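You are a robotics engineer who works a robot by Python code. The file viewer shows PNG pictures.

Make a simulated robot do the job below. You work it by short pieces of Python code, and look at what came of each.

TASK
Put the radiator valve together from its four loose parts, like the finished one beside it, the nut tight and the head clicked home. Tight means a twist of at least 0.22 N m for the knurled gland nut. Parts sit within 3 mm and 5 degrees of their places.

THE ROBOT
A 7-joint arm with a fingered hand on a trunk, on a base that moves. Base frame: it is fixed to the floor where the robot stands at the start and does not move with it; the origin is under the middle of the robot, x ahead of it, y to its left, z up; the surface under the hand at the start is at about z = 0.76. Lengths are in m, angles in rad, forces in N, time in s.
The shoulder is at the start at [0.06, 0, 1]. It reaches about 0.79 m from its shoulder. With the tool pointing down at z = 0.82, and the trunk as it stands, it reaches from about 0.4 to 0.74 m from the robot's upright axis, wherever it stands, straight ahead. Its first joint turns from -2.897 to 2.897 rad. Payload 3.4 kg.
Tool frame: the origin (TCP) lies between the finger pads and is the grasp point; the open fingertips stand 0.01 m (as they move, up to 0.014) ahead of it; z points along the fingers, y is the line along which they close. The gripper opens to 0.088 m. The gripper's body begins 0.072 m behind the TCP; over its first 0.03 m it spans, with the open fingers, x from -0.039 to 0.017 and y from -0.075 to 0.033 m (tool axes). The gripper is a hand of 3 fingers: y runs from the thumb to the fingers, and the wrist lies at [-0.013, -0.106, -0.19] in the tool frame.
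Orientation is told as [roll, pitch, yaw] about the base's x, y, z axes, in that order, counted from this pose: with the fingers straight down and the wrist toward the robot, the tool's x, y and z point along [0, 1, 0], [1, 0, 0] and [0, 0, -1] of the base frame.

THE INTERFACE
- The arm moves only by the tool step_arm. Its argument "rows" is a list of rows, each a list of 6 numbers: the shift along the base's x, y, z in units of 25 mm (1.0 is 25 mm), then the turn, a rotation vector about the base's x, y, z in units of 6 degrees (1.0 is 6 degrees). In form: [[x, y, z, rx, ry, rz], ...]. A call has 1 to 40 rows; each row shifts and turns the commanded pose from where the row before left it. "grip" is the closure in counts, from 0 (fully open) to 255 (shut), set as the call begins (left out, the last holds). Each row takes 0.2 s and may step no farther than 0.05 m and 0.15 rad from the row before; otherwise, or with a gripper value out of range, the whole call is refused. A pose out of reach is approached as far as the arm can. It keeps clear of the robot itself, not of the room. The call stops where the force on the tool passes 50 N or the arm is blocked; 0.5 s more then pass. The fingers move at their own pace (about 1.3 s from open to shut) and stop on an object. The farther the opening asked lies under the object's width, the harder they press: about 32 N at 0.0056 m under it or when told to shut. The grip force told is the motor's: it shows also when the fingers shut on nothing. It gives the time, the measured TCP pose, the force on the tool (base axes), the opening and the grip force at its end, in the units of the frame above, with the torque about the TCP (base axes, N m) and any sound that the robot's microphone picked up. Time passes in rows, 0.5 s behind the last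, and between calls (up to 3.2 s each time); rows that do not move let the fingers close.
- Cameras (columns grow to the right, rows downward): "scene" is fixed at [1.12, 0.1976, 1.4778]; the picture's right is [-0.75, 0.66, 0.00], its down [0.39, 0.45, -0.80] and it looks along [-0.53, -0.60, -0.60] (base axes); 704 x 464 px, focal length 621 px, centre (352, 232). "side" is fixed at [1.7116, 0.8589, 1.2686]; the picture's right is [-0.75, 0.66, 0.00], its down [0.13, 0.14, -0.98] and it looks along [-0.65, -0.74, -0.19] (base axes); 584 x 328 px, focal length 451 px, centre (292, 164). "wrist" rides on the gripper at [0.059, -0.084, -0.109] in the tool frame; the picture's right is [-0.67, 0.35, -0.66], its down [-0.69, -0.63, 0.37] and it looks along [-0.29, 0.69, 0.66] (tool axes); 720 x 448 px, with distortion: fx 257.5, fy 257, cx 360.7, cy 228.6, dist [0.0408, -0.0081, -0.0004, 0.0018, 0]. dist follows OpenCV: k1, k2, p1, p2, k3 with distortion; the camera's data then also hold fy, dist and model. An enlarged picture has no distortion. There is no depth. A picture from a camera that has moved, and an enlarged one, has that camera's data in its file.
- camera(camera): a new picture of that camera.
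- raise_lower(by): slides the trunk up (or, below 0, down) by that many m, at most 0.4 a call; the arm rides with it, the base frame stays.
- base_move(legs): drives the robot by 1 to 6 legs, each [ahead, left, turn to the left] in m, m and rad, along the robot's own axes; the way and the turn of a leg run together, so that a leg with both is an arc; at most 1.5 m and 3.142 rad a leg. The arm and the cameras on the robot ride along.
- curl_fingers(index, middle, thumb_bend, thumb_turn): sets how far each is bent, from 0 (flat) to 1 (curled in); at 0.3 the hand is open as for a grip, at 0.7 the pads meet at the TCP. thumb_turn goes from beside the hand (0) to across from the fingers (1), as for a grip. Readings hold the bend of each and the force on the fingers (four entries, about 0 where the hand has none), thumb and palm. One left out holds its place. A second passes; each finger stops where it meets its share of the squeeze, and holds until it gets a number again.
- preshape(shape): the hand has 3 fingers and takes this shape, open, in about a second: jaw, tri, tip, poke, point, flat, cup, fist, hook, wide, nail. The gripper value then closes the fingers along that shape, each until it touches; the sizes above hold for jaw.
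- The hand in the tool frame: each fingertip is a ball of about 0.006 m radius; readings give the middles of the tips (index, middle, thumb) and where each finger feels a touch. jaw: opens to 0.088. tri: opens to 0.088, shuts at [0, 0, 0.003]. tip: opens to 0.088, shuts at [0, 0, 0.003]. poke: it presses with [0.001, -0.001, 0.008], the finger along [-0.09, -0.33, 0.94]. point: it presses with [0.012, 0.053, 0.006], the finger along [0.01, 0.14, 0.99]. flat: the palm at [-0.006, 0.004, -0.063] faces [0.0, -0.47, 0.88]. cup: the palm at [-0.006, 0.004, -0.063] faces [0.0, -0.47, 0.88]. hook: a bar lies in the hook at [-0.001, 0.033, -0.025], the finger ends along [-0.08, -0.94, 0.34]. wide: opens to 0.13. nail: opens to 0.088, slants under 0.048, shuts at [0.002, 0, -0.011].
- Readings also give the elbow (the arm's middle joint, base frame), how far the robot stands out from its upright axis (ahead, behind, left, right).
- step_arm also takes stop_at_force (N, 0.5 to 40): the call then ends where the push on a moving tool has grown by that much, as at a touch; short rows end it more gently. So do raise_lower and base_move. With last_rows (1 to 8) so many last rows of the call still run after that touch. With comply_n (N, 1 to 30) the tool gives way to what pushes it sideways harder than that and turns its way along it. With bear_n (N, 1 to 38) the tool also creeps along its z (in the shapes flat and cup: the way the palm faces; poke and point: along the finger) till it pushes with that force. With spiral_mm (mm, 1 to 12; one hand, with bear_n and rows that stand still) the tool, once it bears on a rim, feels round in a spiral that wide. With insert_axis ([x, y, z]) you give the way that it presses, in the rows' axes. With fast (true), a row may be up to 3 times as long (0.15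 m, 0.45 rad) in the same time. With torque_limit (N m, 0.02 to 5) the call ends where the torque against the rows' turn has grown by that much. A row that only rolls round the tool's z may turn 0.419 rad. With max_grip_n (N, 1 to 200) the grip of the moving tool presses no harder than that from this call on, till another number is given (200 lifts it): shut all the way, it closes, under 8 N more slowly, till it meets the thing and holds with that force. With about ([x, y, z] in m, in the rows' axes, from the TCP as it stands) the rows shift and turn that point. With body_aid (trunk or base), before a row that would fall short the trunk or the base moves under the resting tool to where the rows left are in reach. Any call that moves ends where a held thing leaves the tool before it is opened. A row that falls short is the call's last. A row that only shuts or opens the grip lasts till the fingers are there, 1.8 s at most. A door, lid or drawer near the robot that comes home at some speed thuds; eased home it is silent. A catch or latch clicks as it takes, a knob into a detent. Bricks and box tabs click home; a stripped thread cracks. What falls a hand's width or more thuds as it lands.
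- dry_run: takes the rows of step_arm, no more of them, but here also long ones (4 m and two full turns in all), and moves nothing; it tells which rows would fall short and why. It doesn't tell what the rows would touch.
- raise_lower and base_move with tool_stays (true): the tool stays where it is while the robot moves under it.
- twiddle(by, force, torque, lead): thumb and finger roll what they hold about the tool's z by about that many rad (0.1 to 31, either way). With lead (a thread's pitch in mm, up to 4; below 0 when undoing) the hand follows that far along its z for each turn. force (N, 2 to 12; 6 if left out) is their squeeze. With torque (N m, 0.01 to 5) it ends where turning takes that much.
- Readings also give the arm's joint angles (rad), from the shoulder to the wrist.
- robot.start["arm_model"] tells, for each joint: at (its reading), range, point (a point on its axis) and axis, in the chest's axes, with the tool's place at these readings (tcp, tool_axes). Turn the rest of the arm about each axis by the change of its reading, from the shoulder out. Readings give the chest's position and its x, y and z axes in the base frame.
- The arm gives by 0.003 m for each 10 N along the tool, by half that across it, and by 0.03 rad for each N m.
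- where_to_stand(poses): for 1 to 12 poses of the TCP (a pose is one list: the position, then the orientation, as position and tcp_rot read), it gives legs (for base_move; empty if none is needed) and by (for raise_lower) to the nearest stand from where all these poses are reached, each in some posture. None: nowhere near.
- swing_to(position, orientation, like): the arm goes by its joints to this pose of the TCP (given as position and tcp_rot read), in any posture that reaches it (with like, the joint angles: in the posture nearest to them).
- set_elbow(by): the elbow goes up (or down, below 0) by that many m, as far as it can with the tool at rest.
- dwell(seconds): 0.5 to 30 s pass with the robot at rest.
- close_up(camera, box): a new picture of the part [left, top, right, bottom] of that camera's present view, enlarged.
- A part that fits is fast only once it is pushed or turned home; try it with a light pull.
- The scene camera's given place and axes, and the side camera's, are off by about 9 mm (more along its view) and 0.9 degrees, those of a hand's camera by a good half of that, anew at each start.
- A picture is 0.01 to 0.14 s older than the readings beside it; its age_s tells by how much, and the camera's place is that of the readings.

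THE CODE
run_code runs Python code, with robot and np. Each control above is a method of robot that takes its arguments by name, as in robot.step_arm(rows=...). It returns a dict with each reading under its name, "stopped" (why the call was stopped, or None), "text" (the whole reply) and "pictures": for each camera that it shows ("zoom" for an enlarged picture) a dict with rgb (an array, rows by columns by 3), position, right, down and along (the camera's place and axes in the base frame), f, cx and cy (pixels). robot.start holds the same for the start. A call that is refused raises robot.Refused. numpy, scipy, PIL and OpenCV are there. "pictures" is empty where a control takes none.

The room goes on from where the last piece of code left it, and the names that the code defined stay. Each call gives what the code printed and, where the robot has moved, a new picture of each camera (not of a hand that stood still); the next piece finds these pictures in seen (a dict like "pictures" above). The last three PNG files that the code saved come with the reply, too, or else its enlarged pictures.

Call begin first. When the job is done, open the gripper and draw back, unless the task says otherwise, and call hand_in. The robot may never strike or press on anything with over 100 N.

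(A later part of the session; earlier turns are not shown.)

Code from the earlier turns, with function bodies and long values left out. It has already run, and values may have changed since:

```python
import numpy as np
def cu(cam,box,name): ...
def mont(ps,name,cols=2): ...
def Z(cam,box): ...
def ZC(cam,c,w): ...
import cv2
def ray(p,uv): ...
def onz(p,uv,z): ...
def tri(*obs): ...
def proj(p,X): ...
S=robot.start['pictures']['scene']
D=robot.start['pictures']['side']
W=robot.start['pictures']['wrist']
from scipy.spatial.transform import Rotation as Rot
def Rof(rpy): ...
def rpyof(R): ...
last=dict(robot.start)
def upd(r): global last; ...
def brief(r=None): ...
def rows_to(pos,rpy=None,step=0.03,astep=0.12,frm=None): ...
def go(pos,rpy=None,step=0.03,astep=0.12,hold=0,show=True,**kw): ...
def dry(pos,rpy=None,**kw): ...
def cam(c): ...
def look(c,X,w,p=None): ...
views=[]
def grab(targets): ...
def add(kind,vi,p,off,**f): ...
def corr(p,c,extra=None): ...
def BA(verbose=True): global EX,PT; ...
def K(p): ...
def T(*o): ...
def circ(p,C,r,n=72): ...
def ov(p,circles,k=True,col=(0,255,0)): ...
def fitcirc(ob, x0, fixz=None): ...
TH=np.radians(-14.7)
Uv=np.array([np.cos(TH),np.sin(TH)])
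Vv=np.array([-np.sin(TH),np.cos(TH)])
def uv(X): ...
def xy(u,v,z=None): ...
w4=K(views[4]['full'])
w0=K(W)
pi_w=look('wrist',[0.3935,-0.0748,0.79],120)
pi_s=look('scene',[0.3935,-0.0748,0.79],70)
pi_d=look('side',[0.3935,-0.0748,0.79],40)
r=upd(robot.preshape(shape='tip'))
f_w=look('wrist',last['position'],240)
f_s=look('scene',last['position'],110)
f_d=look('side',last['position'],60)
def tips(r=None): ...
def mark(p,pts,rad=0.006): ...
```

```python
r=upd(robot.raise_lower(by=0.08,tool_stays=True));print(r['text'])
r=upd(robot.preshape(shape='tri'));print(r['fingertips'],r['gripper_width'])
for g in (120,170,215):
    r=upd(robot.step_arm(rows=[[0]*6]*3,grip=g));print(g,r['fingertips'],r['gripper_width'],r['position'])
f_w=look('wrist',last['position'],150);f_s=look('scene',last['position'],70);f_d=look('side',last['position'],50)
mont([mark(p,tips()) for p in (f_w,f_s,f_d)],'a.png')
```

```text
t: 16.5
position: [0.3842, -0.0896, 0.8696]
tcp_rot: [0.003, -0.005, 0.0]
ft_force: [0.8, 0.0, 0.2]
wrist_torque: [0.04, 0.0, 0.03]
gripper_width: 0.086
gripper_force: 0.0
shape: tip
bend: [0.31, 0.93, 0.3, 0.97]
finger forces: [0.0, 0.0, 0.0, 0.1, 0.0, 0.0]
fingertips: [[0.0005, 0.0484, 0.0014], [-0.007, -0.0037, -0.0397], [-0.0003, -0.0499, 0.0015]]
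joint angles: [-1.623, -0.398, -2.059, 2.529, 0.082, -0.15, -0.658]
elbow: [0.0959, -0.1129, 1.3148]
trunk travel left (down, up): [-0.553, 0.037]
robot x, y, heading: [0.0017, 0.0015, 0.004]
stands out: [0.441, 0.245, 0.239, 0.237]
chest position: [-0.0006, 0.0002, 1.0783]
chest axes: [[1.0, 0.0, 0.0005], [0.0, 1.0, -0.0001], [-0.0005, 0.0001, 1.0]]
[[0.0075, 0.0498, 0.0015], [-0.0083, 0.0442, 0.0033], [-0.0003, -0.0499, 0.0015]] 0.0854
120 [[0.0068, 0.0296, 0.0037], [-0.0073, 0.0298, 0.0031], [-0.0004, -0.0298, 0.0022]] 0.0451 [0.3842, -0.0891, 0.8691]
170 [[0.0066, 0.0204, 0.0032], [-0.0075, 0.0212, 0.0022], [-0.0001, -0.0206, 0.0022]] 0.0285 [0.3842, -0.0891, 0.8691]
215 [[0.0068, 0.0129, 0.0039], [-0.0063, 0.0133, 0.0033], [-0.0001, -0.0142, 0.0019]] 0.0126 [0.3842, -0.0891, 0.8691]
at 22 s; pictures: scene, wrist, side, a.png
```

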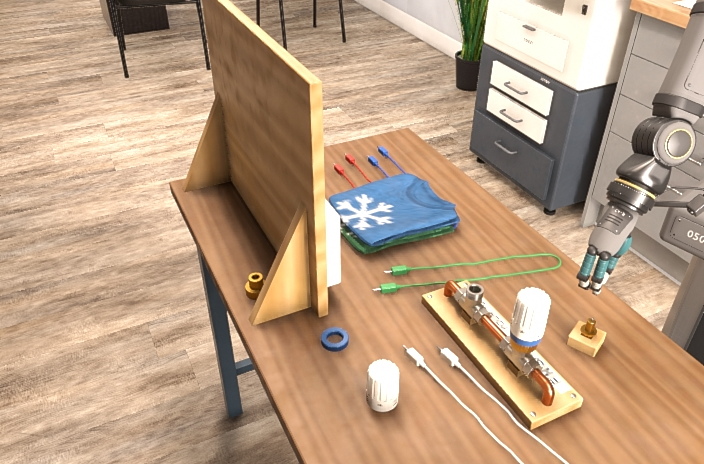

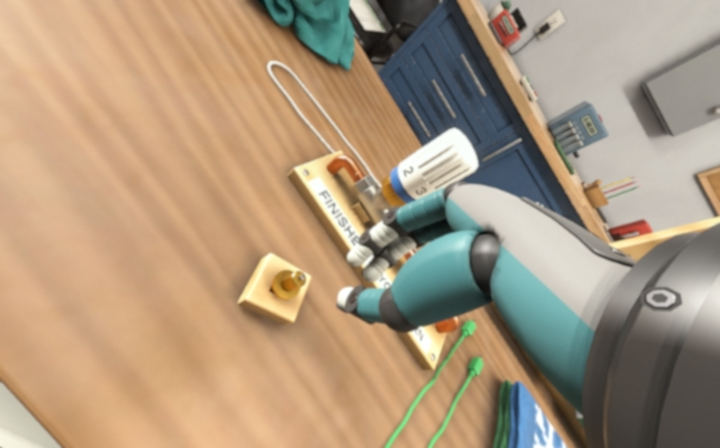

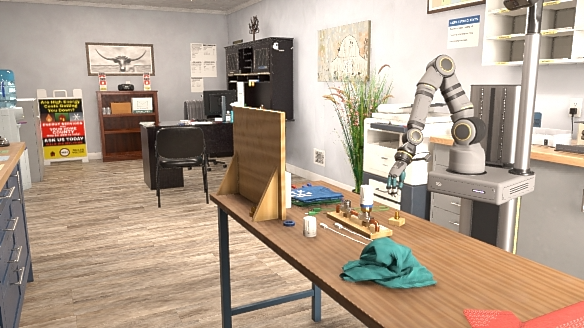

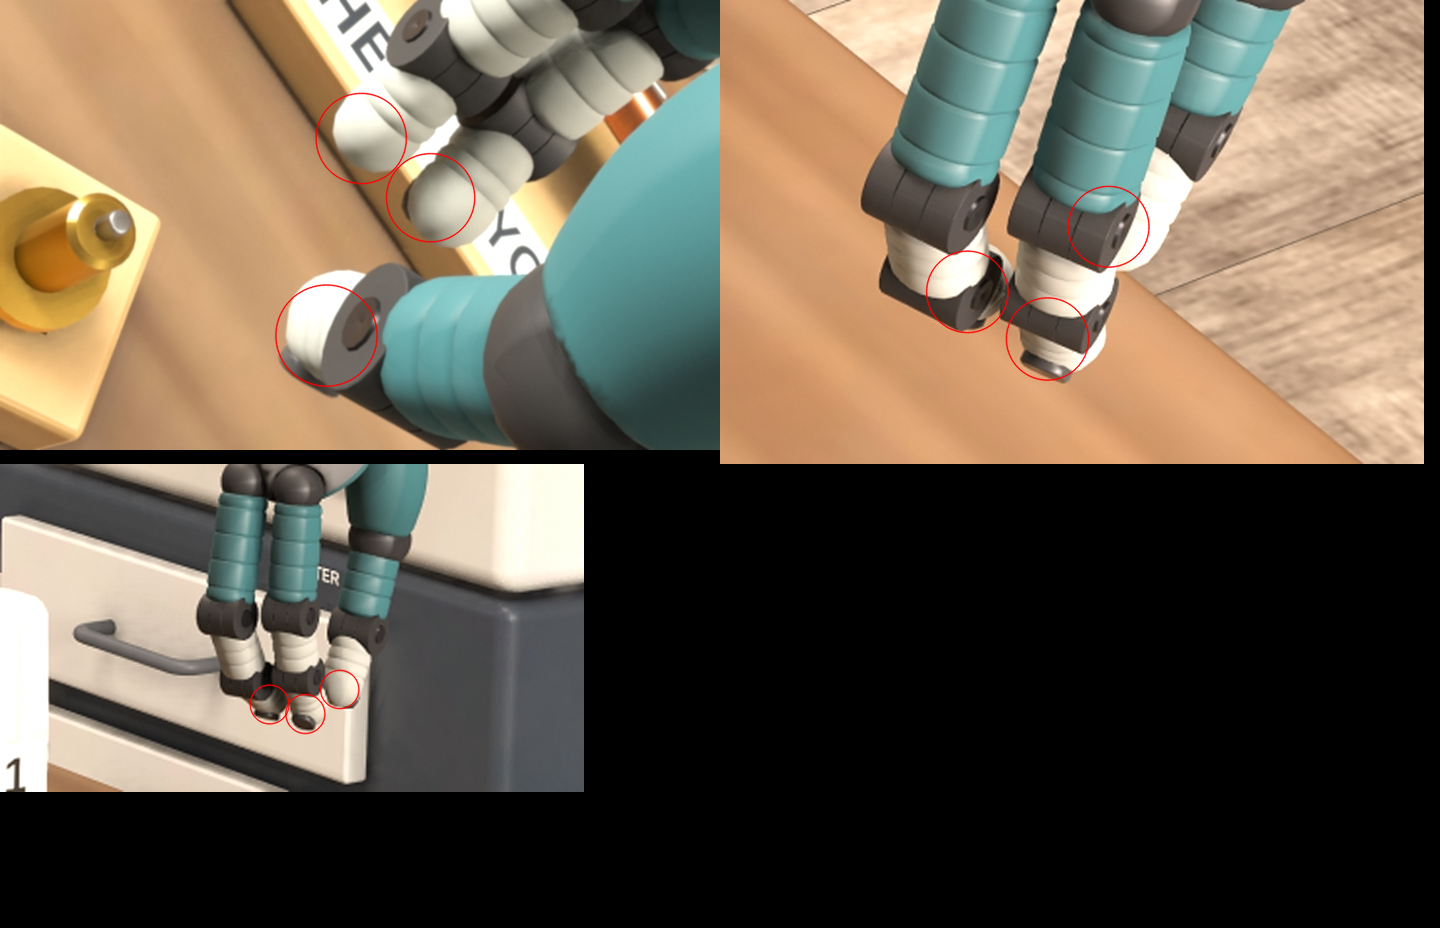

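```python
def fine(pos,rpy,n=3,tol=0.0005,**kw):
    for i in range(n):
        e=np.array(pos)-last['position']
        a=np.linalg.norm(Rot.from_matrix(Rof(rpy)@Rof(last['tcp_rot']).T).as_rotvec())
        if np.abs(e).max()<tol and a<0.006: break
        r=go(pos,rpy,show=False,hold=1,**kw)
        if r['stopped']: break
    brief(); return last
INS=np.array([0.3932,-0.0752])
r=go([INS[0]-0.001,INS[1],0.835],[0,0,0],grip=160)
fine([INS[0]-0.001,INS[1],0.83],[0,0,0])
r=go([INS[0]-0.001,INS[1],0.8035],[0,0,0],step=0.008,stop_at_force=4)
fine([INS[0]-0.001,INS[1],0.8035],[0,0,0],stop_at_force=4)
def tri3(X=None,ww=150,ws=70,wd=50,name='a.png',m=True):
    X=last['position'] if X is None else X
    ps=[look('wrist',X,ww),look('scene',X,ws),look('side',X,wd)]
    mont([mark(p,tips()) if m else p for p in ps],name);return ps
ps=tri3()
print(last['text'])
```

```text
t 23.3 pos [0.3939, -0.078, 0.8362] rot [-0.004, 0.0, 0.003] F [-0.8, 0.5, 0.4] T [-0.01, 0.01, 0.03] w 0.0308 gf 0.1 stop: None
t 25.0 pos [0.3915, -0.0751, 0.8303] rot [0.0, 0.004, 0.003] F [-0.5, 0.4, 0.1] T [-0.01, 0.02, -0.03] w 0.0309 gf 0.1 stop: None
t 26.4 pos [0.392, -0.0727, 0.8033] rot [-0.006, 0.0, 0.002] F [-0.9, -0.5, 0.2] T [0.02, 0.03, -0.01] w 0.0309 gf 0.1 stop: None
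t 28.6 pos [0.3918, -0.0765, 0.8026] rot [0.005, -0.002, 0.004] F [0.3, -0.6, 0.0] T [-0.03, 0.01, 0.01] w 0.0309 gf 0.0 stop: None
t: 28.6
position: [0.3918, -0.0765, 0.8026]
tcp_rot: [0.005, -0.002, 0.004]
ft_force: [0.3, -0.6, 0.0]
wrist_torque: [-0.03, 0.01, 0.01]
gripper_width: 0.0309
gripper_force: 0.0
shape: tri
bend: [0.55, 0.55, 0.56, 1.0]
finger forces: [0.0, 0.1, 0.0, 0.1, 0.0, 0.0]
fingertips: [[0.0088, 0.0225, 0.0027], [-0.0068, 0.0224, 0.0036], [-0.0002, -0.0235, 0.0031]]
joint angles: [-1.974, -0.667, -2.398, 2.468, 0.12, -0.393, -0.789]
elbow: [0.1512, -0.1555, 1.2677]
joints allow a turn about the tool's z of: [6.109, -3.84]
trunk travel left (down, up): [-0.553, 0.037]
robot x, y, heading: [0.0017, 0.0015, 0.004]
stands out: [0.444, 0.245, 0.238, 0.237]
chest position: [-0.0006, 0.0002, 1.0779]
chest axes: [[1.0, 0.0, 0.0005], [0.0, 1.0, -0.0001], [-0.0005, 0.0001, 1.0]]
at 29 s; pictures: scene, wrist, side, a.png
```

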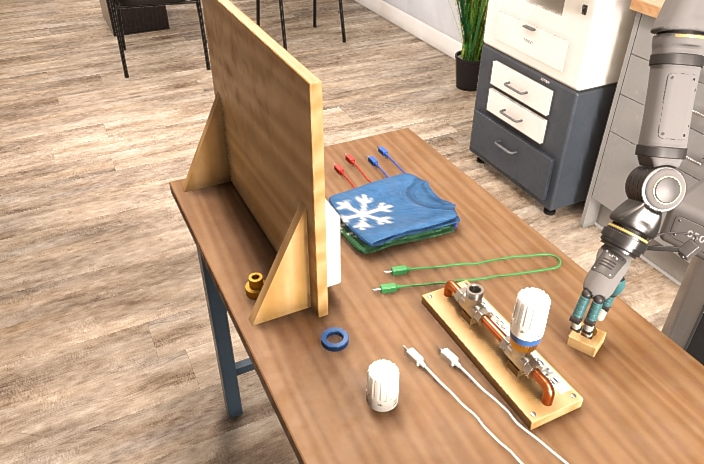

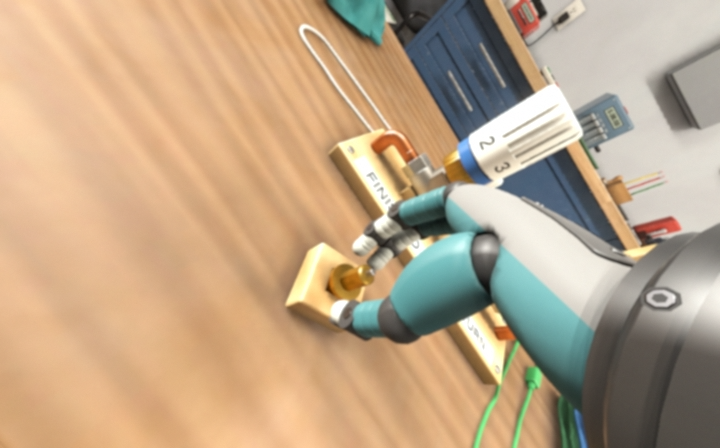

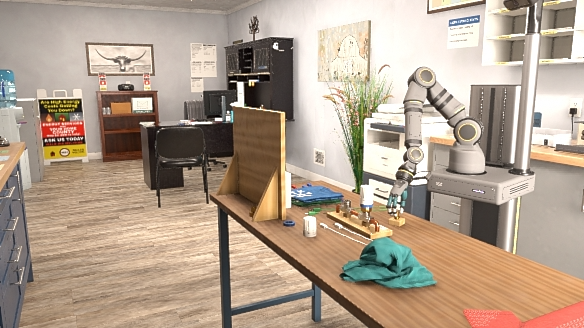

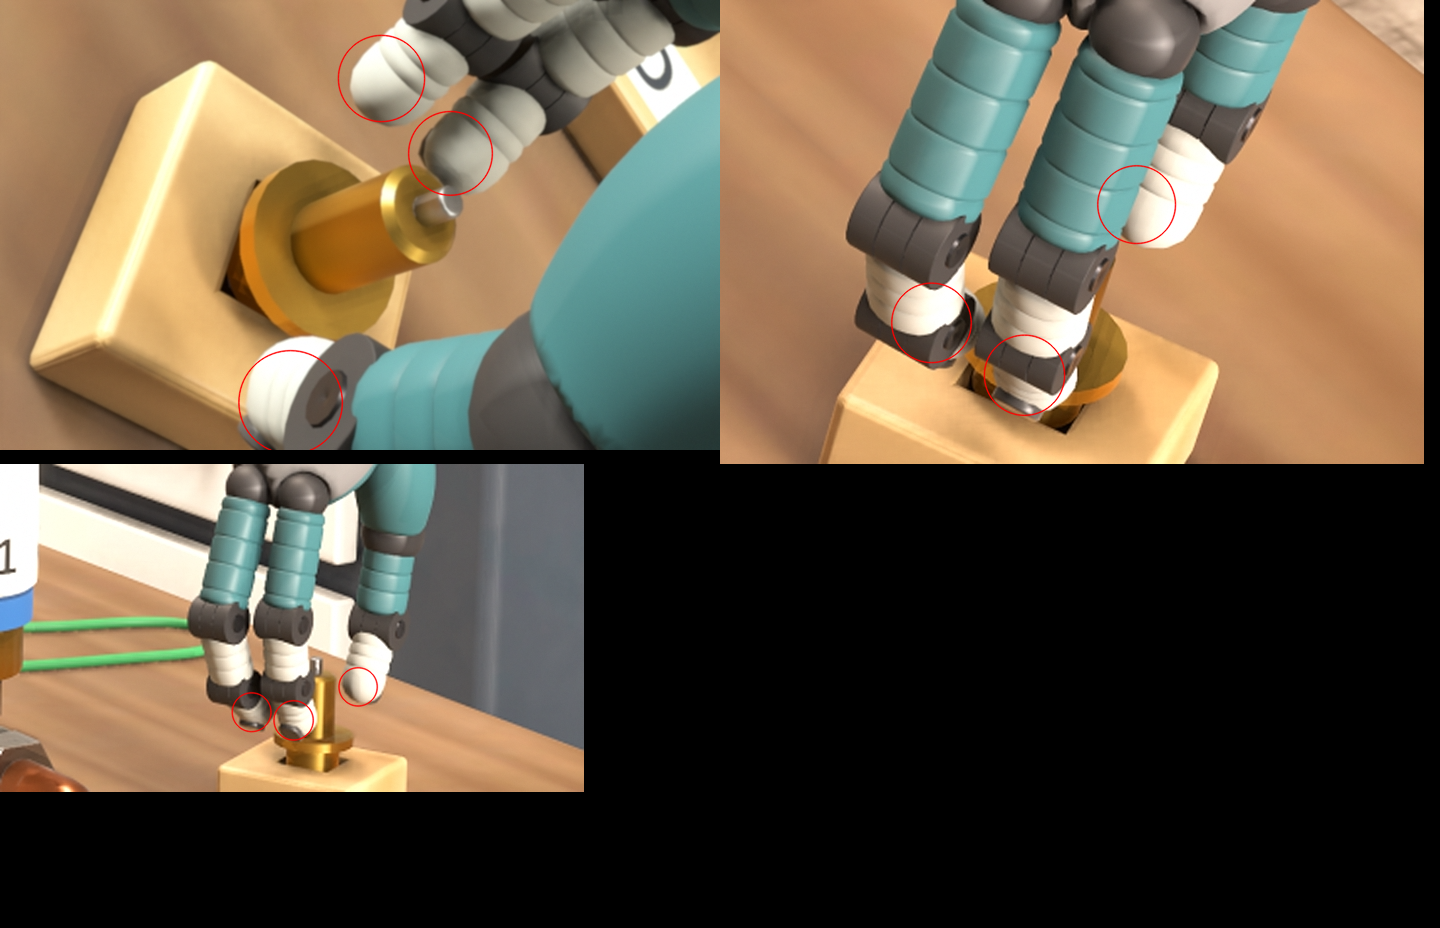

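```python
r=upd(robot.step_arm(rows=[[0]*6]*4,grip=255,max_grip_n=7));print(r['text'])
ps=tri3()
```

```text
t: 30.6
position: [0.3915, -0.0763, 0.8022]
tcp_rot: [0.005, 0.0, 0.004]
ft_force: [0.2, -0.1, 0.2]
mean force: [0.12, 0.01, 0.19]
wrist_torque: [0.0, 0.0, 0.0]
gripper_width: 0.0046
gripper_force: 7.2
shape: tri
bend: [0.68, 0.68, 0.67, 1.0]
finger forces: [4.2, 4.6, 0.1, 0.1, 6.8, 0.1]
fingertips: [[0.0064, 0.0081, 0.004], [-0.0075, 0.0079, 0.0036], [-0.0008, -0.0097, 0.002]]
touch: [[0.0048, 0.0048, 0.0036], [-0.0038, 0.0048, 0.0049], [0.0004, -0.0052, 0.0017]]
joint angles: [-1.974, -0.668, -2.4, 2.468, 0.12, -0.393, -0.789]
elbow: [0.1523, -0.1601, 1.2685]
joints allow a turn about the tool's z of: [6.109, -3.84]
trunk travel left (down, up): [-0.553, 0.037]
robot x, y, heading: [0.0017, 0.0015, 0.004]
stands out: [0.433, 0.245, 0.239, 0.237]
chest position: [-0.0005, 0.0003, 1.0779]
chest axes: [[1.0, 0.0, 0.0004], [0.0, 1.0, -0.0001], [-0.0004, 0.0001, 1.0]]
at 31 s; pictures: scene, wrist, side, a.png
```

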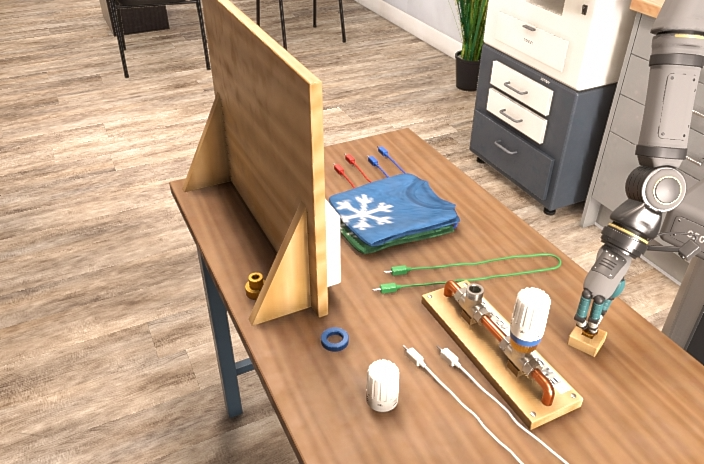

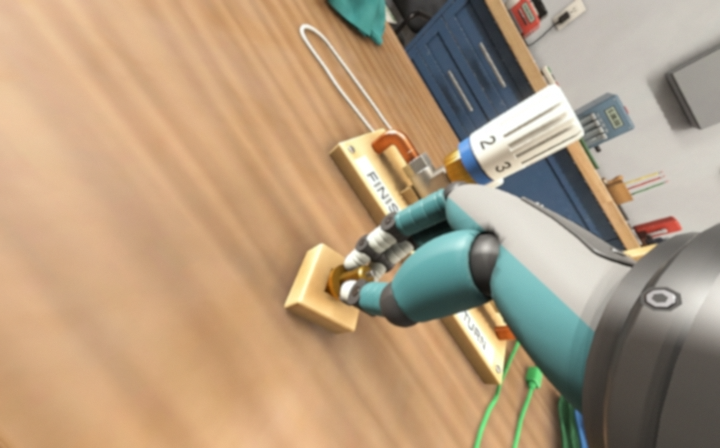

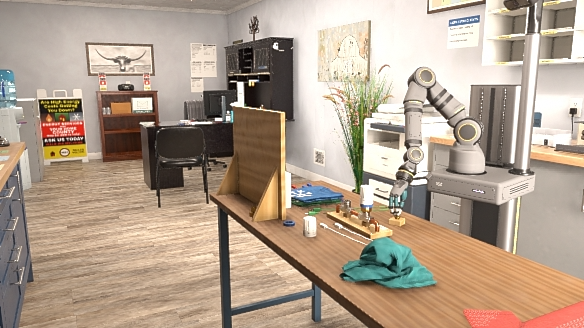

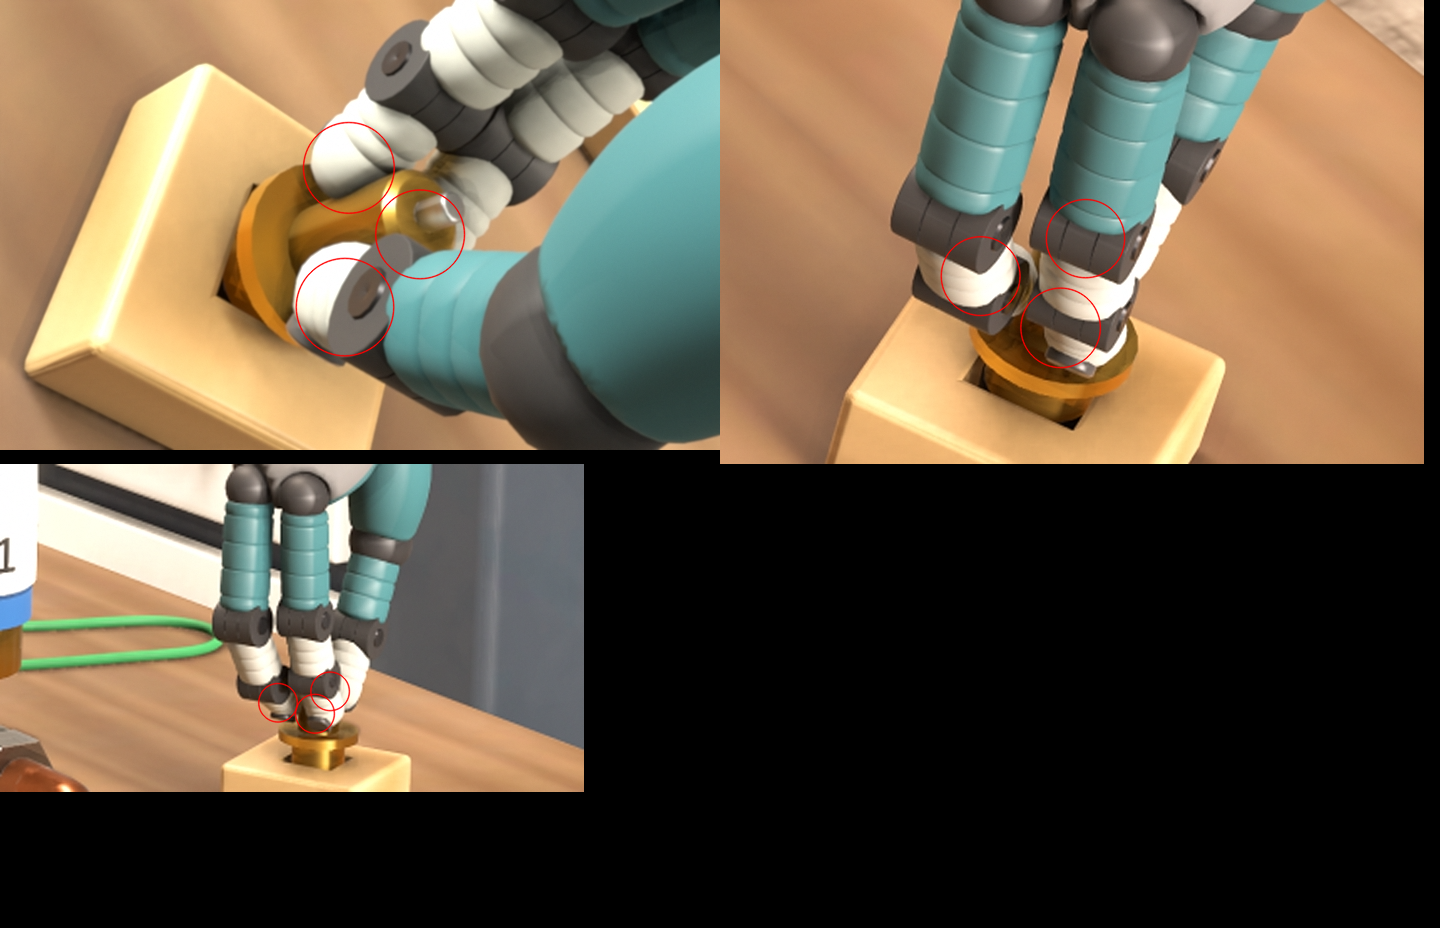

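```python
r=upd(robot.step_arm(rows=[[0,0,0.15,0,0,0]]*8+[[0,0,0.5,0,0,0]]*3+[[0]*6]*3,max_grip_n=10));print(r['text'])
ps=tri3(np.array(last['position'])+[0,0,-0.02],ww=150,ws=90,wd=60,m=False)
```

```text
t: 33.5
position: [0.3903, -0.0759, 0.8715]
tcp_rot: [0.005, 0.0, 0.004]
ft_force: [-0.2, 0.1, -1.3]
mean force: [-0.1, 0.28, -0.39]
wrist_torque: [0.0, -0.02, 0.01]
gripper_width: 0.0046
gripper_force: 10.5
shape: tri
bend: [0.68, 0.69, 0.67, 1.0]
finger forces: [4.7, 4.8, 0.0, 0.0, 7.6, 0.1]
fingertips: [[0.0084, 0.0079, 0.0031], [-0.0067, 0.0078, 0.0024], [-0.0008, -0.0097, 0.002]]
touch: [[0.0052, 0.0049, 0.0034], [-0.0049, 0.0055, 0.0045], [0.0005, -0.005, 0.002]]
joint angles: [-1.702, -0.367, -2.075, 2.525, 0.138, -0.152, -0.644]
elbow: [0.1055, -0.1042, 1.3127]
joints allow a turn about the tool's z of: [6.283, -3.84]
trunk travel left (down, up): [-0.553, 0.037]
robot x, y, heading: [0.0017, 0.0015, 0.004]
stands out: [0.433, 0.245, 0.239, 0.237]
chest position: [-0.0006, 0.0004, 1.0779]
chest axes: [[1.0, 0.0, 0.0005], [0.0, 1.0, -0.0002], [-0.0005, 0.0002, 1.0]]
at 34 s; pictures: scene, wrist, side, a.png
```

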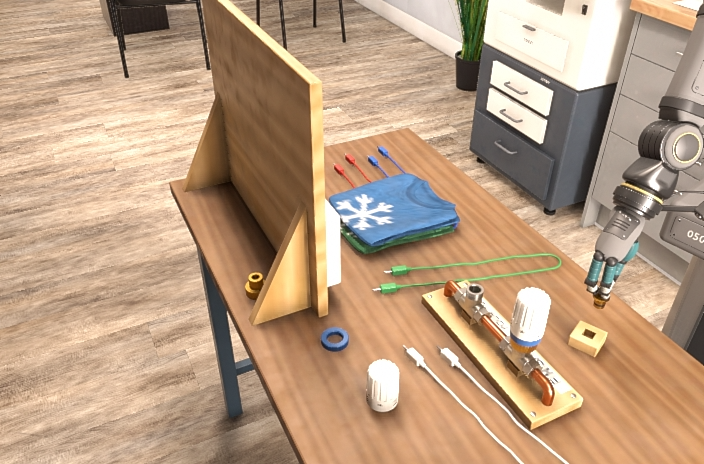

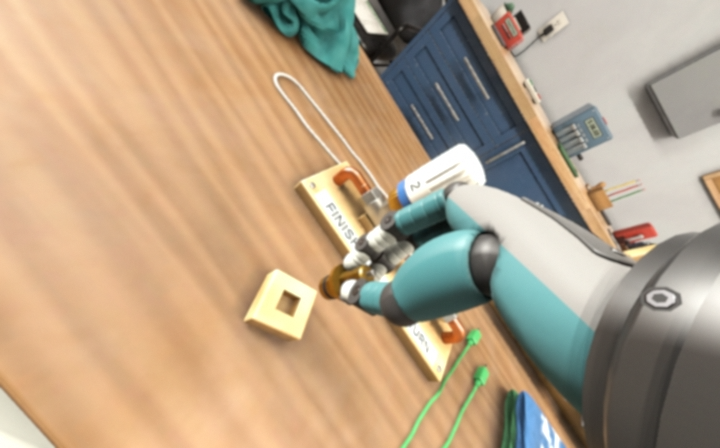

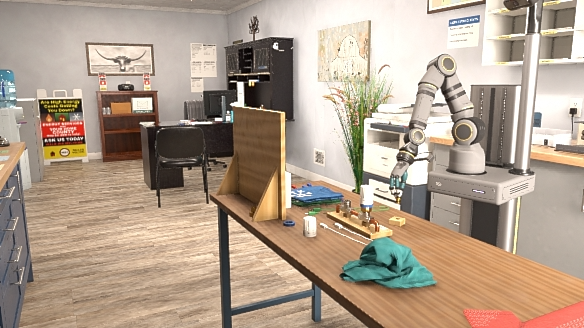

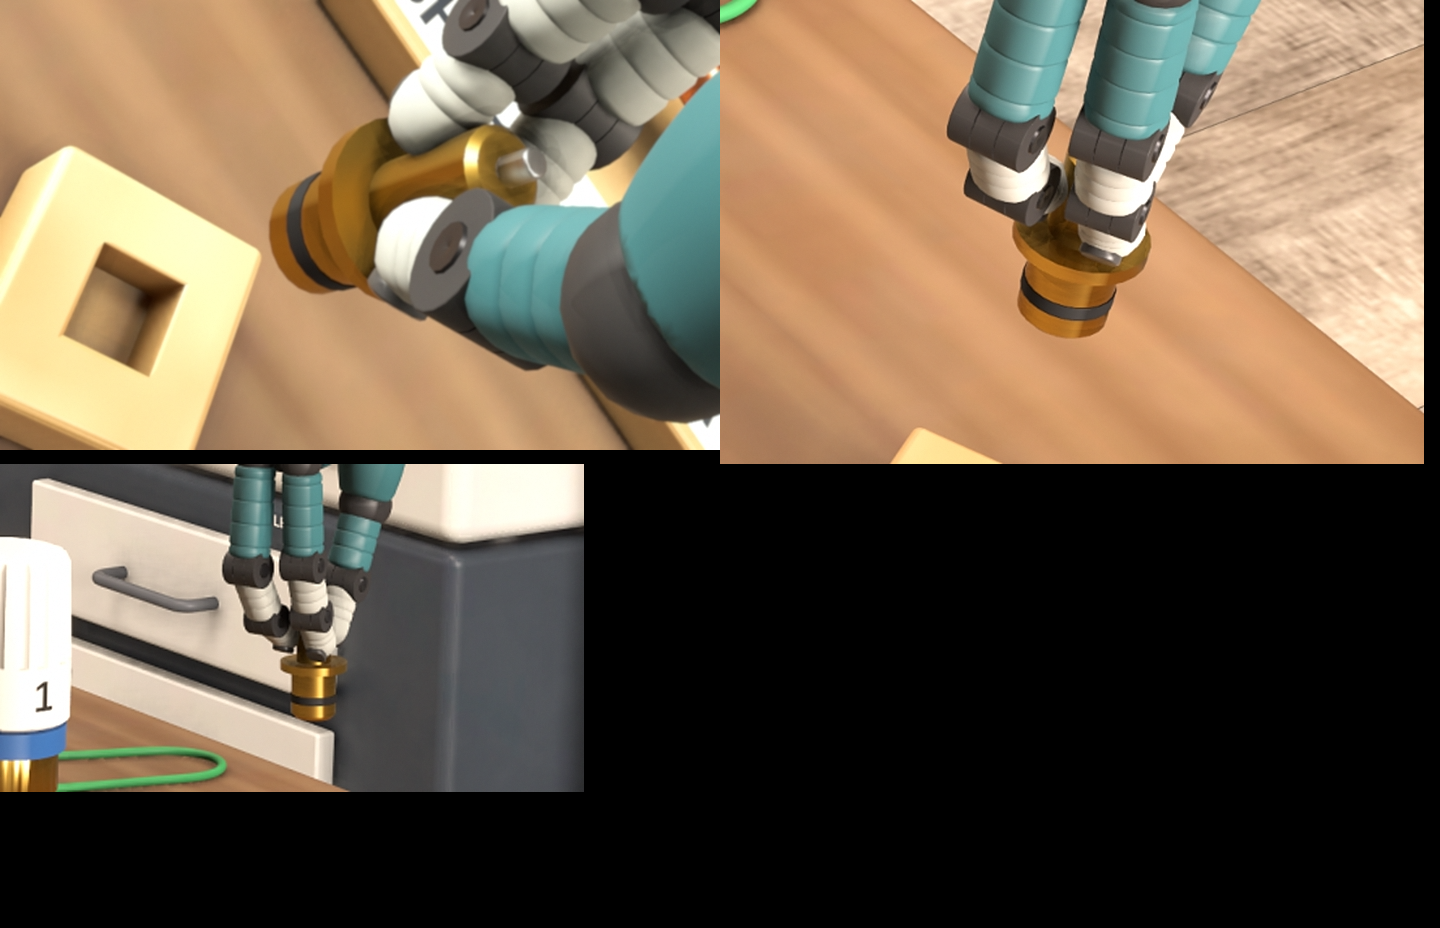

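```python
B=PT['B'].copy()
r=go([0.44,-0.20,0.905],[0,0,0],step=0.025)
r=go([B[0]-0.001,B[1]-0.0005,0.893],[0,0,0],step=0.015,hold=2)
ps=tri3([B[0],B[1],0.86],ww=150,ws=90,wd=60,m=False)
print(last['text'])
```

```text
t 35.3 pos [0.4405, -0.1998, 0.9042] rot [-0.002, 0.001, -0.003] F [-0.4, -0.4, -1.3] T [0.0, 0.0, 0.03] w 0.0045 gf 10.3 stop: None
t 37.5 pos [0.5015, -0.2163, 0.8942] rot [-0.004, 0.0, -0.005] F [0.2, -0.1, -1.1] T [0.01, 0.01, -0.03] w 0.0063 gf 9.9 stop: None
t: 37.5
position: [0.5015, -0.2163, 0.8942]
tcp_rot: [-0.004, 0.0, -0.005]
ft_force: [0.2, -0.1, -1.1]
mean force: [0.22, 0.11, -0.76]
wrist_torque: [0.01, 0.01, -0.03]
gripper_width: 0.0063
gripper_force: 9.9
shape: tri
bend: [0.69, 0.69, 0.67, 1.0]
finger forces: [5.6, 6.0, 0.1, 0.0, 8.7, 0.0]
fingertips: [[0.0084, 0.0079, 0.0031], [-0.0067, 0.0078, 0.0024], [-0.0008, -0.0097, 0.002]]
touch: [[0.005, 0.0051, 0.003], [-0.0052, 0.0053, 0.0036], [-0.0001, -0.0055, 0.0024]]
joint angles: [-1.972, -0.67, -2.443, 1.82, -0.072, 0.246, -0.634]
elbow: [0.1518, -0.1581, 1.2657]
joints allow a turn about the tool's z of: [0.0, -1.745]
trunk travel left (down, up): [-0.553, 0.037]
robot x, y, heading: [0.0017, 0.0015, 0.004]
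stands out: [0.544, 0.245, 0.238, 0.278]
chest position: [-0.0004, 0.0001, 1.0779]
chest axes: [[1.0, 0.0, 0.0002], [0.0, 1.0, 0.0], [-0.0002, 0.0, 1.0]]
at 37 s; pictures: scene, wrist, side, a.png
```

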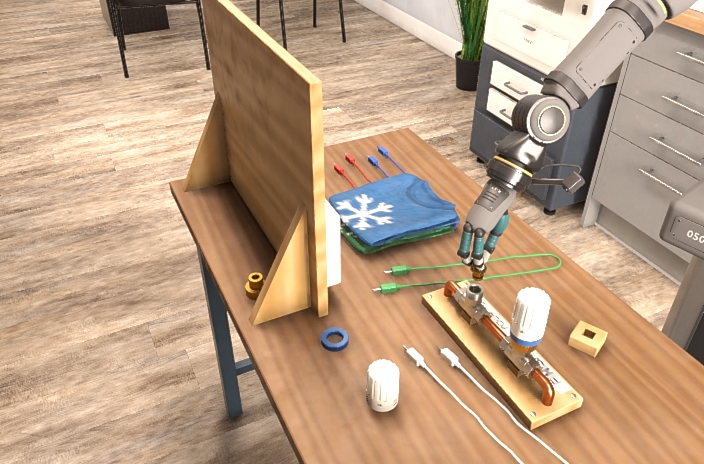

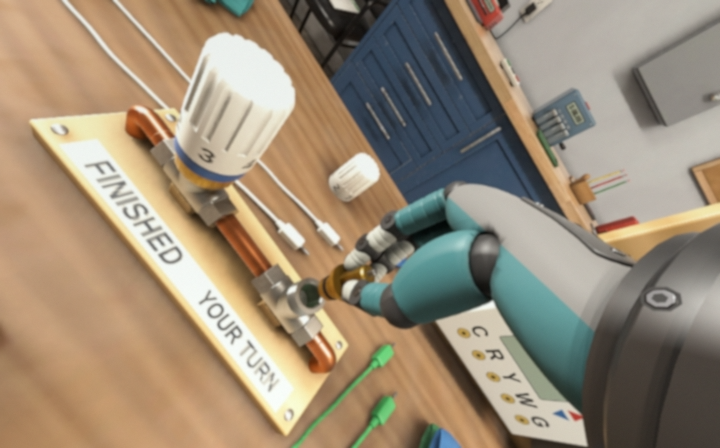

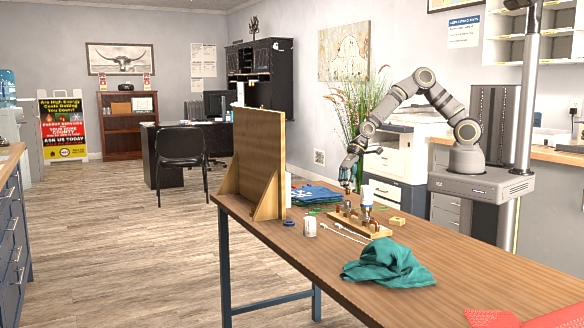

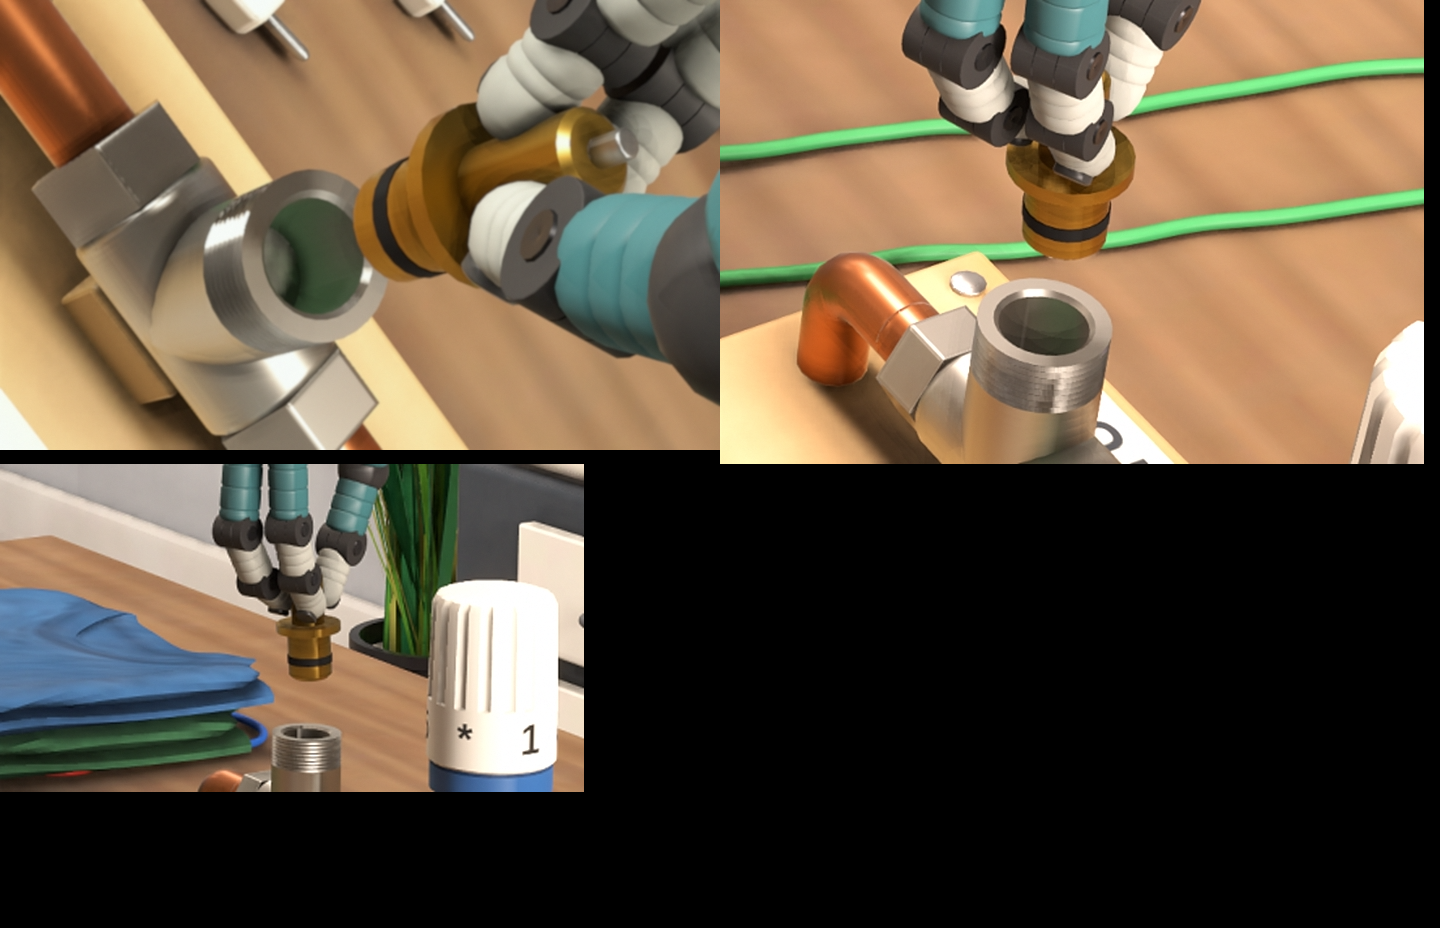

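```python
def circ3(p,C,r,ax=(0,0,1),n=72):
    ax=np.array(ax,float);ax/=np.linalg.norm(ax);e1=np.cross([0,1,0],ax);e1/=np.linalg.norm(e1);e2=np.cross(ax,e1)
    return np.array([proj(p,np.array(C)+r*(np.cos(t)*e1+np.sin(t)*e2)) for t in np.linspace(0,2*np.pi,n)])
def ov3(p,circles,sc=1):
    q=K(p); im=cv2.resize(np.ascontiguousarray(p['rgb']),None,fx=sc,fy=sc,interpolation=cv2.INTER_CUBIC)
    for c in circles:
        for u in circ3(q,*c)[::2]*sc: cv2.circle(im,(int(round(u[0]*8-4)),int(round(u[1]*8-4))),7,(0,255,0),-1,cv2.LINE_AA,3)
    return im
print('body',T((ps[0],(314,258)),(ps[1],(324,324)),(ps[2],(306,733-464))))
print('flange',T((ps[1],(1071-720,158)),(ps[2],(308,623-464)),(ps[0],(488,192))))
print('oring',T((ps[1],(1066-720,211)),(ps[2],(310,659-464)),(ps[0],(420,218))))
Fc=T((ps[1],(1071-720,158)),(ps[2],(308,623-464)),(ps[0],(488,192)))[0]
cs=[(B,0.0132),(B,0.009),(Fc,0.0122),(Fc+[0,0,-0.003],0.0122),(Fc+[0,0,-0.0215],0.008),(Fc+[0,0,0.0185],0.0063),(Fc+[0,0,0.0244],0.002)]
mont([ov3(p,cs) for p in ps],'a.png')
```

```text
body (array([ 0.5034, -0.2158,  0.8401]), [0.0003, 0.0002, 0.0001])
flange (array([ 0.5041, -0.2154,  0.8829]), [0.0003, 0.0002, 0.0005])
oring (array([ 0.503 , -0.2151,  0.869 ]), [0.0001, 0.0003, 0.0003])
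at 37 s; pictures: a.png
```

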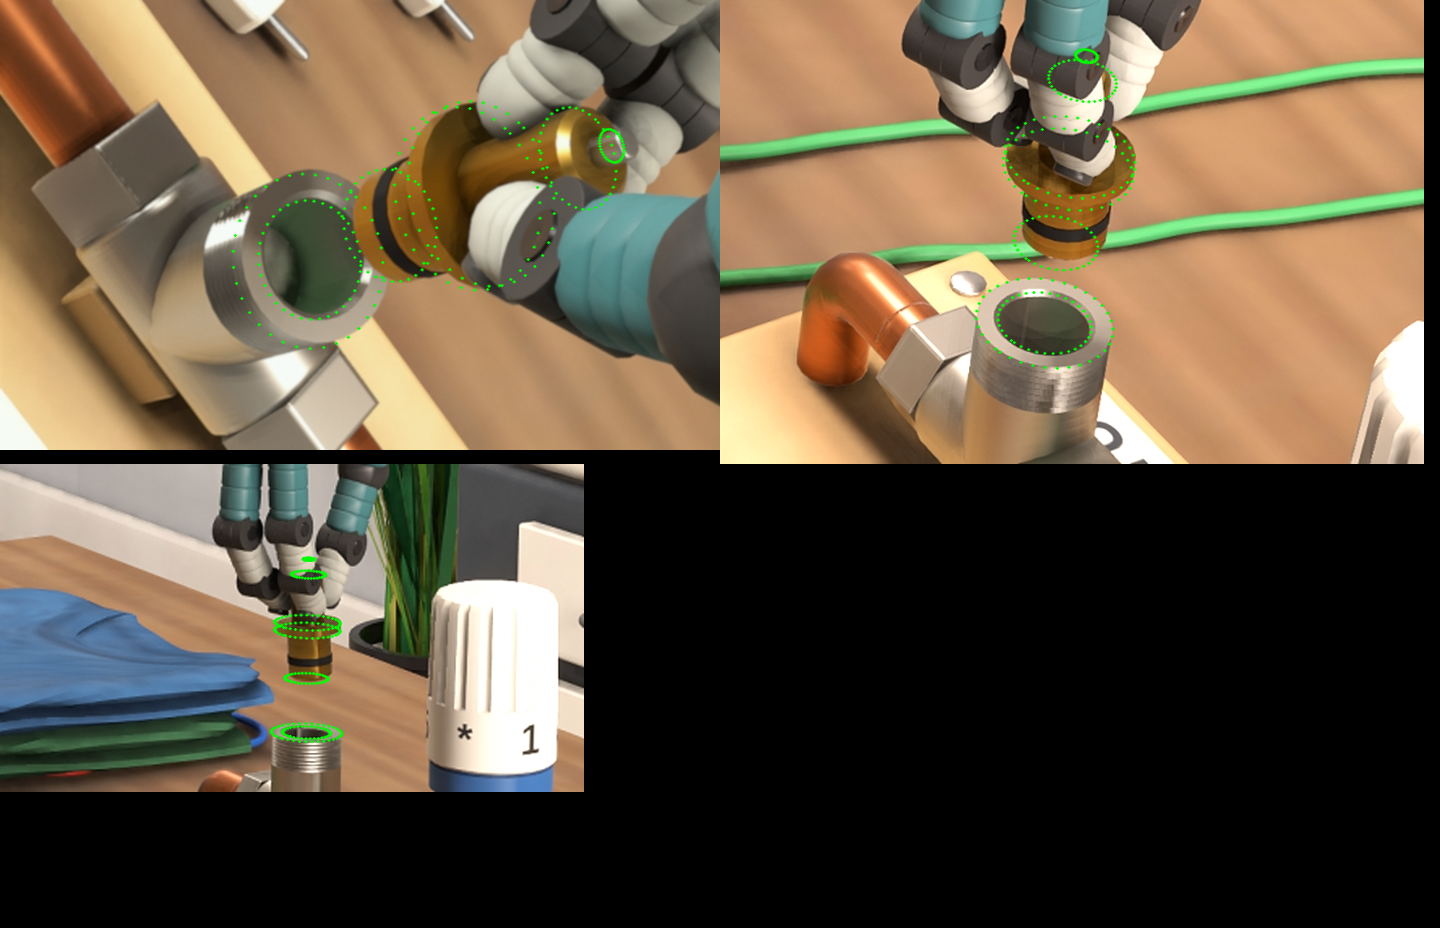

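```python
def rel(d=(0,0,0),rv=(0,0,0),n=1,hold=0,show=True,**kw):
    rows=[list(map(float,np.r_[np.array(d)/n/0.025,np.array(rv)/n/np.radians(6)]))]*n+[[0]*6]*hold
    r=upd(robot.step_arm(rows=rows,**kw))
    if show: brief(r)
    return r
tip=np.array([0.5026,-0.2149,0.863])
r=rel([0.0007,-0.0009,-0.014],[-0.035,-0.055,0],n=5,hold=2,about=list(map(float,tip-last['position'])))
ps=tri3([B[0],B[1],0.855],ww=120,ws=70,wd=45,m=False)
c=np.array([B[0],B[1],0.869])
cs=[(B,0.0132),(c,0.0122),(c+[0,0,-0.003],0.0122),(c+[0,0,-0.020],0.008),(c+[0,0,0.0244],0.002)]
mont([ov3(p,cs) for p in ps],'a.png')
```

```text
t 39.0 pos [0.501, -0.2176, 0.8791] rot [-0.039, -0.055, 0.0] F [-0.9, 0.9, -0.1] T [0.02, 0.0, 0.0] w 0.0063 gf 9.8 stop: None
at 39 s; pictures: scene, wrist, side, a.png
```

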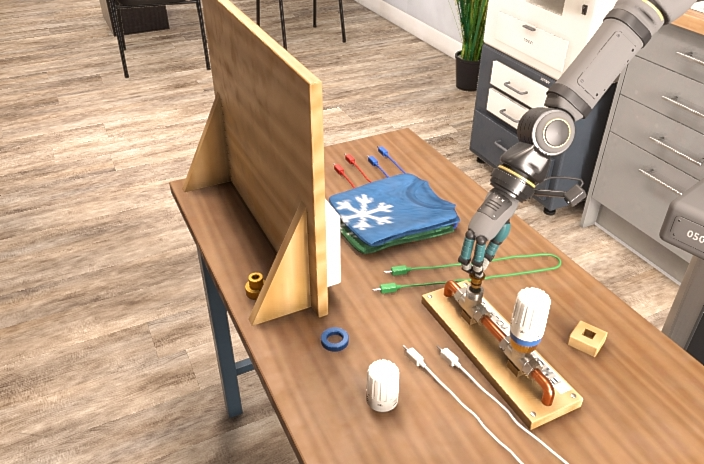

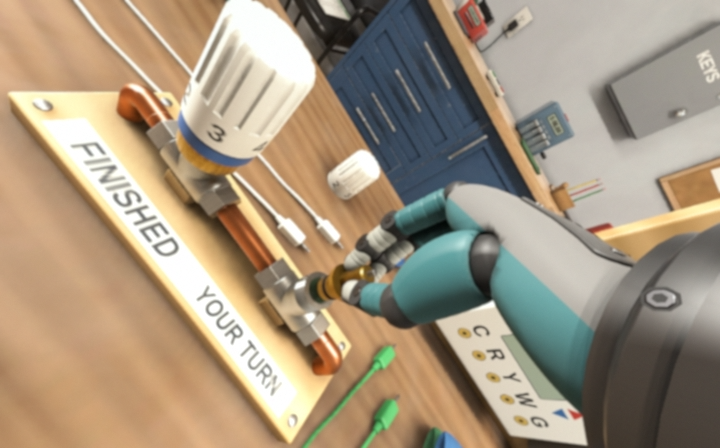

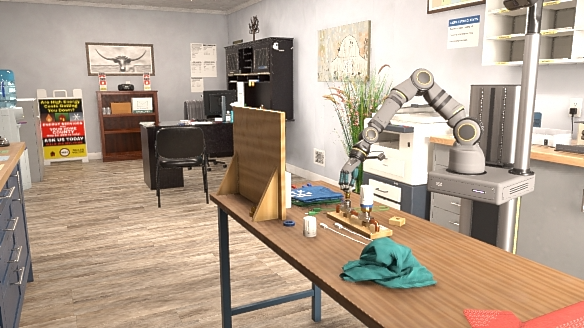

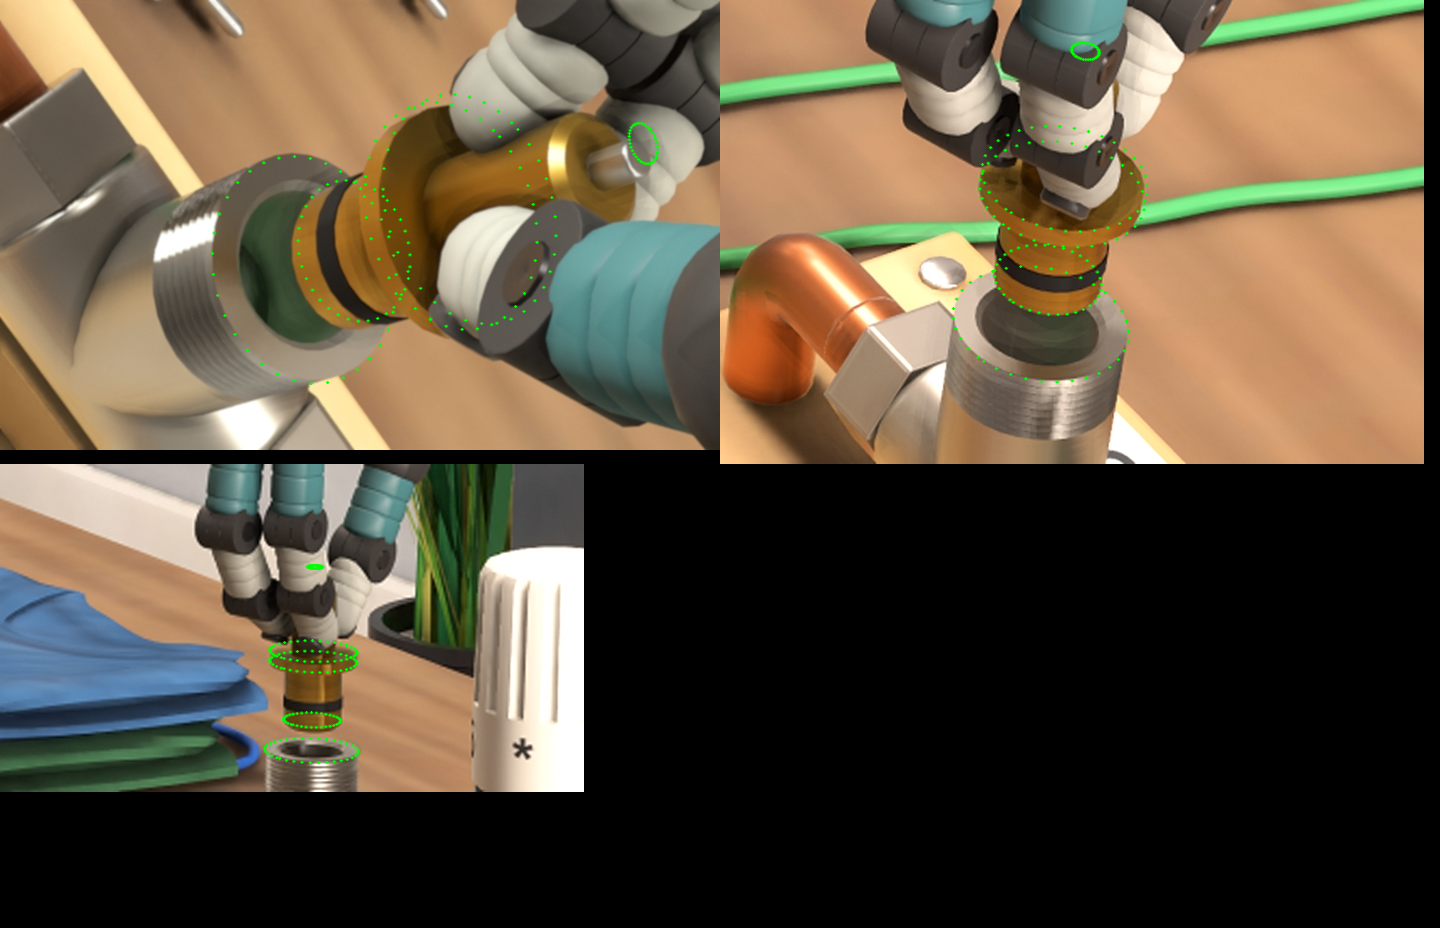

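```python
r=rel([0,0,-0.014],n=7,hold=2,stop_at_force=4)
if not r['stopped']:
    r=rel([0,0,-0.013],n=10,hold=2,stop_at_force=4)
print(r['text'])
ps=tri3([B[0],B[1],0.85],ww=120,ws=70,wd=45,m=False)
```

```text
t 40.9 pos [0.5005, -0.2166, 0.8659] rot [-0.036, -0.053, -0.003] F [0.2, 0.4, -0.6] T [0.0, -0.02, 0.03] w 0.0063 gf 9.9 stop: None
t 43.7 pos [0.5024, -0.217, 0.8555] rot [-0.039, -0.053, -0.003] F [1.0, 0.1, 2.1] T [-0.01, 0.02, 0.03] w 0.0063 gf 9.8 stop: stopped in row 11: the force on the tool changed by as much as was asked; the commanded pose now lies on the row's line, as far along as the tool got
t: 43.7
position: [0.5024, -0.217, 0.8555]
tcp_rot: [-0.039, -0.053, -0.003]
ft_force: [1.0, 0.1, 2.1]
wrist_torque: [-0.01, 0.02, 0.03]
gripper_width: 0.0063
gripper_force: 9.8
shape: tri
bend: [0.69, 0.69, 0.66, 1.0]
finger forces: [6.5, 7.0, 0.0, 0.0, 8.8, 0.0]
fingertips: [[0.0084, 0.0079, 0.0031], [-0.0067, 0.0078, 0.0024], [0.0012, -0.0096, 0.0016]]
touch: [[0.0051, 0.0049, 0.0028], [-0.0034, 0.0051, 0.0046], [0.0002, -0.0048, 0.0018]]
joint angles: [-1.972, -0.764, -2.463, 1.873, -0.112, 0.066, -0.674]
elbow: [0.1583, -0.1788, 1.247]
joints allow a turn about the tool's z of: [0.0, -1.92]
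trunk travel left (down, up): [-0.551, 0.039]
robot x, y, heading: [0.0017, 0.0015, 0.004]
stands out: [0.542, 0.245, 0.238, 0.273]
chest position: [-0.0005, 0.0001, 1.0779]
chest axes: [[1.0, 0.0, 0.0003], [0.0, 1.0, 0.0], [-0.0003, 0.0, 1.0]]
stopped in row 11: the force on the tool changed by as much as was asked; the commanded pose now lies on the row's line, as far along as the tool got
at 44 s; pictures: scene, wrist, side, a.png
```

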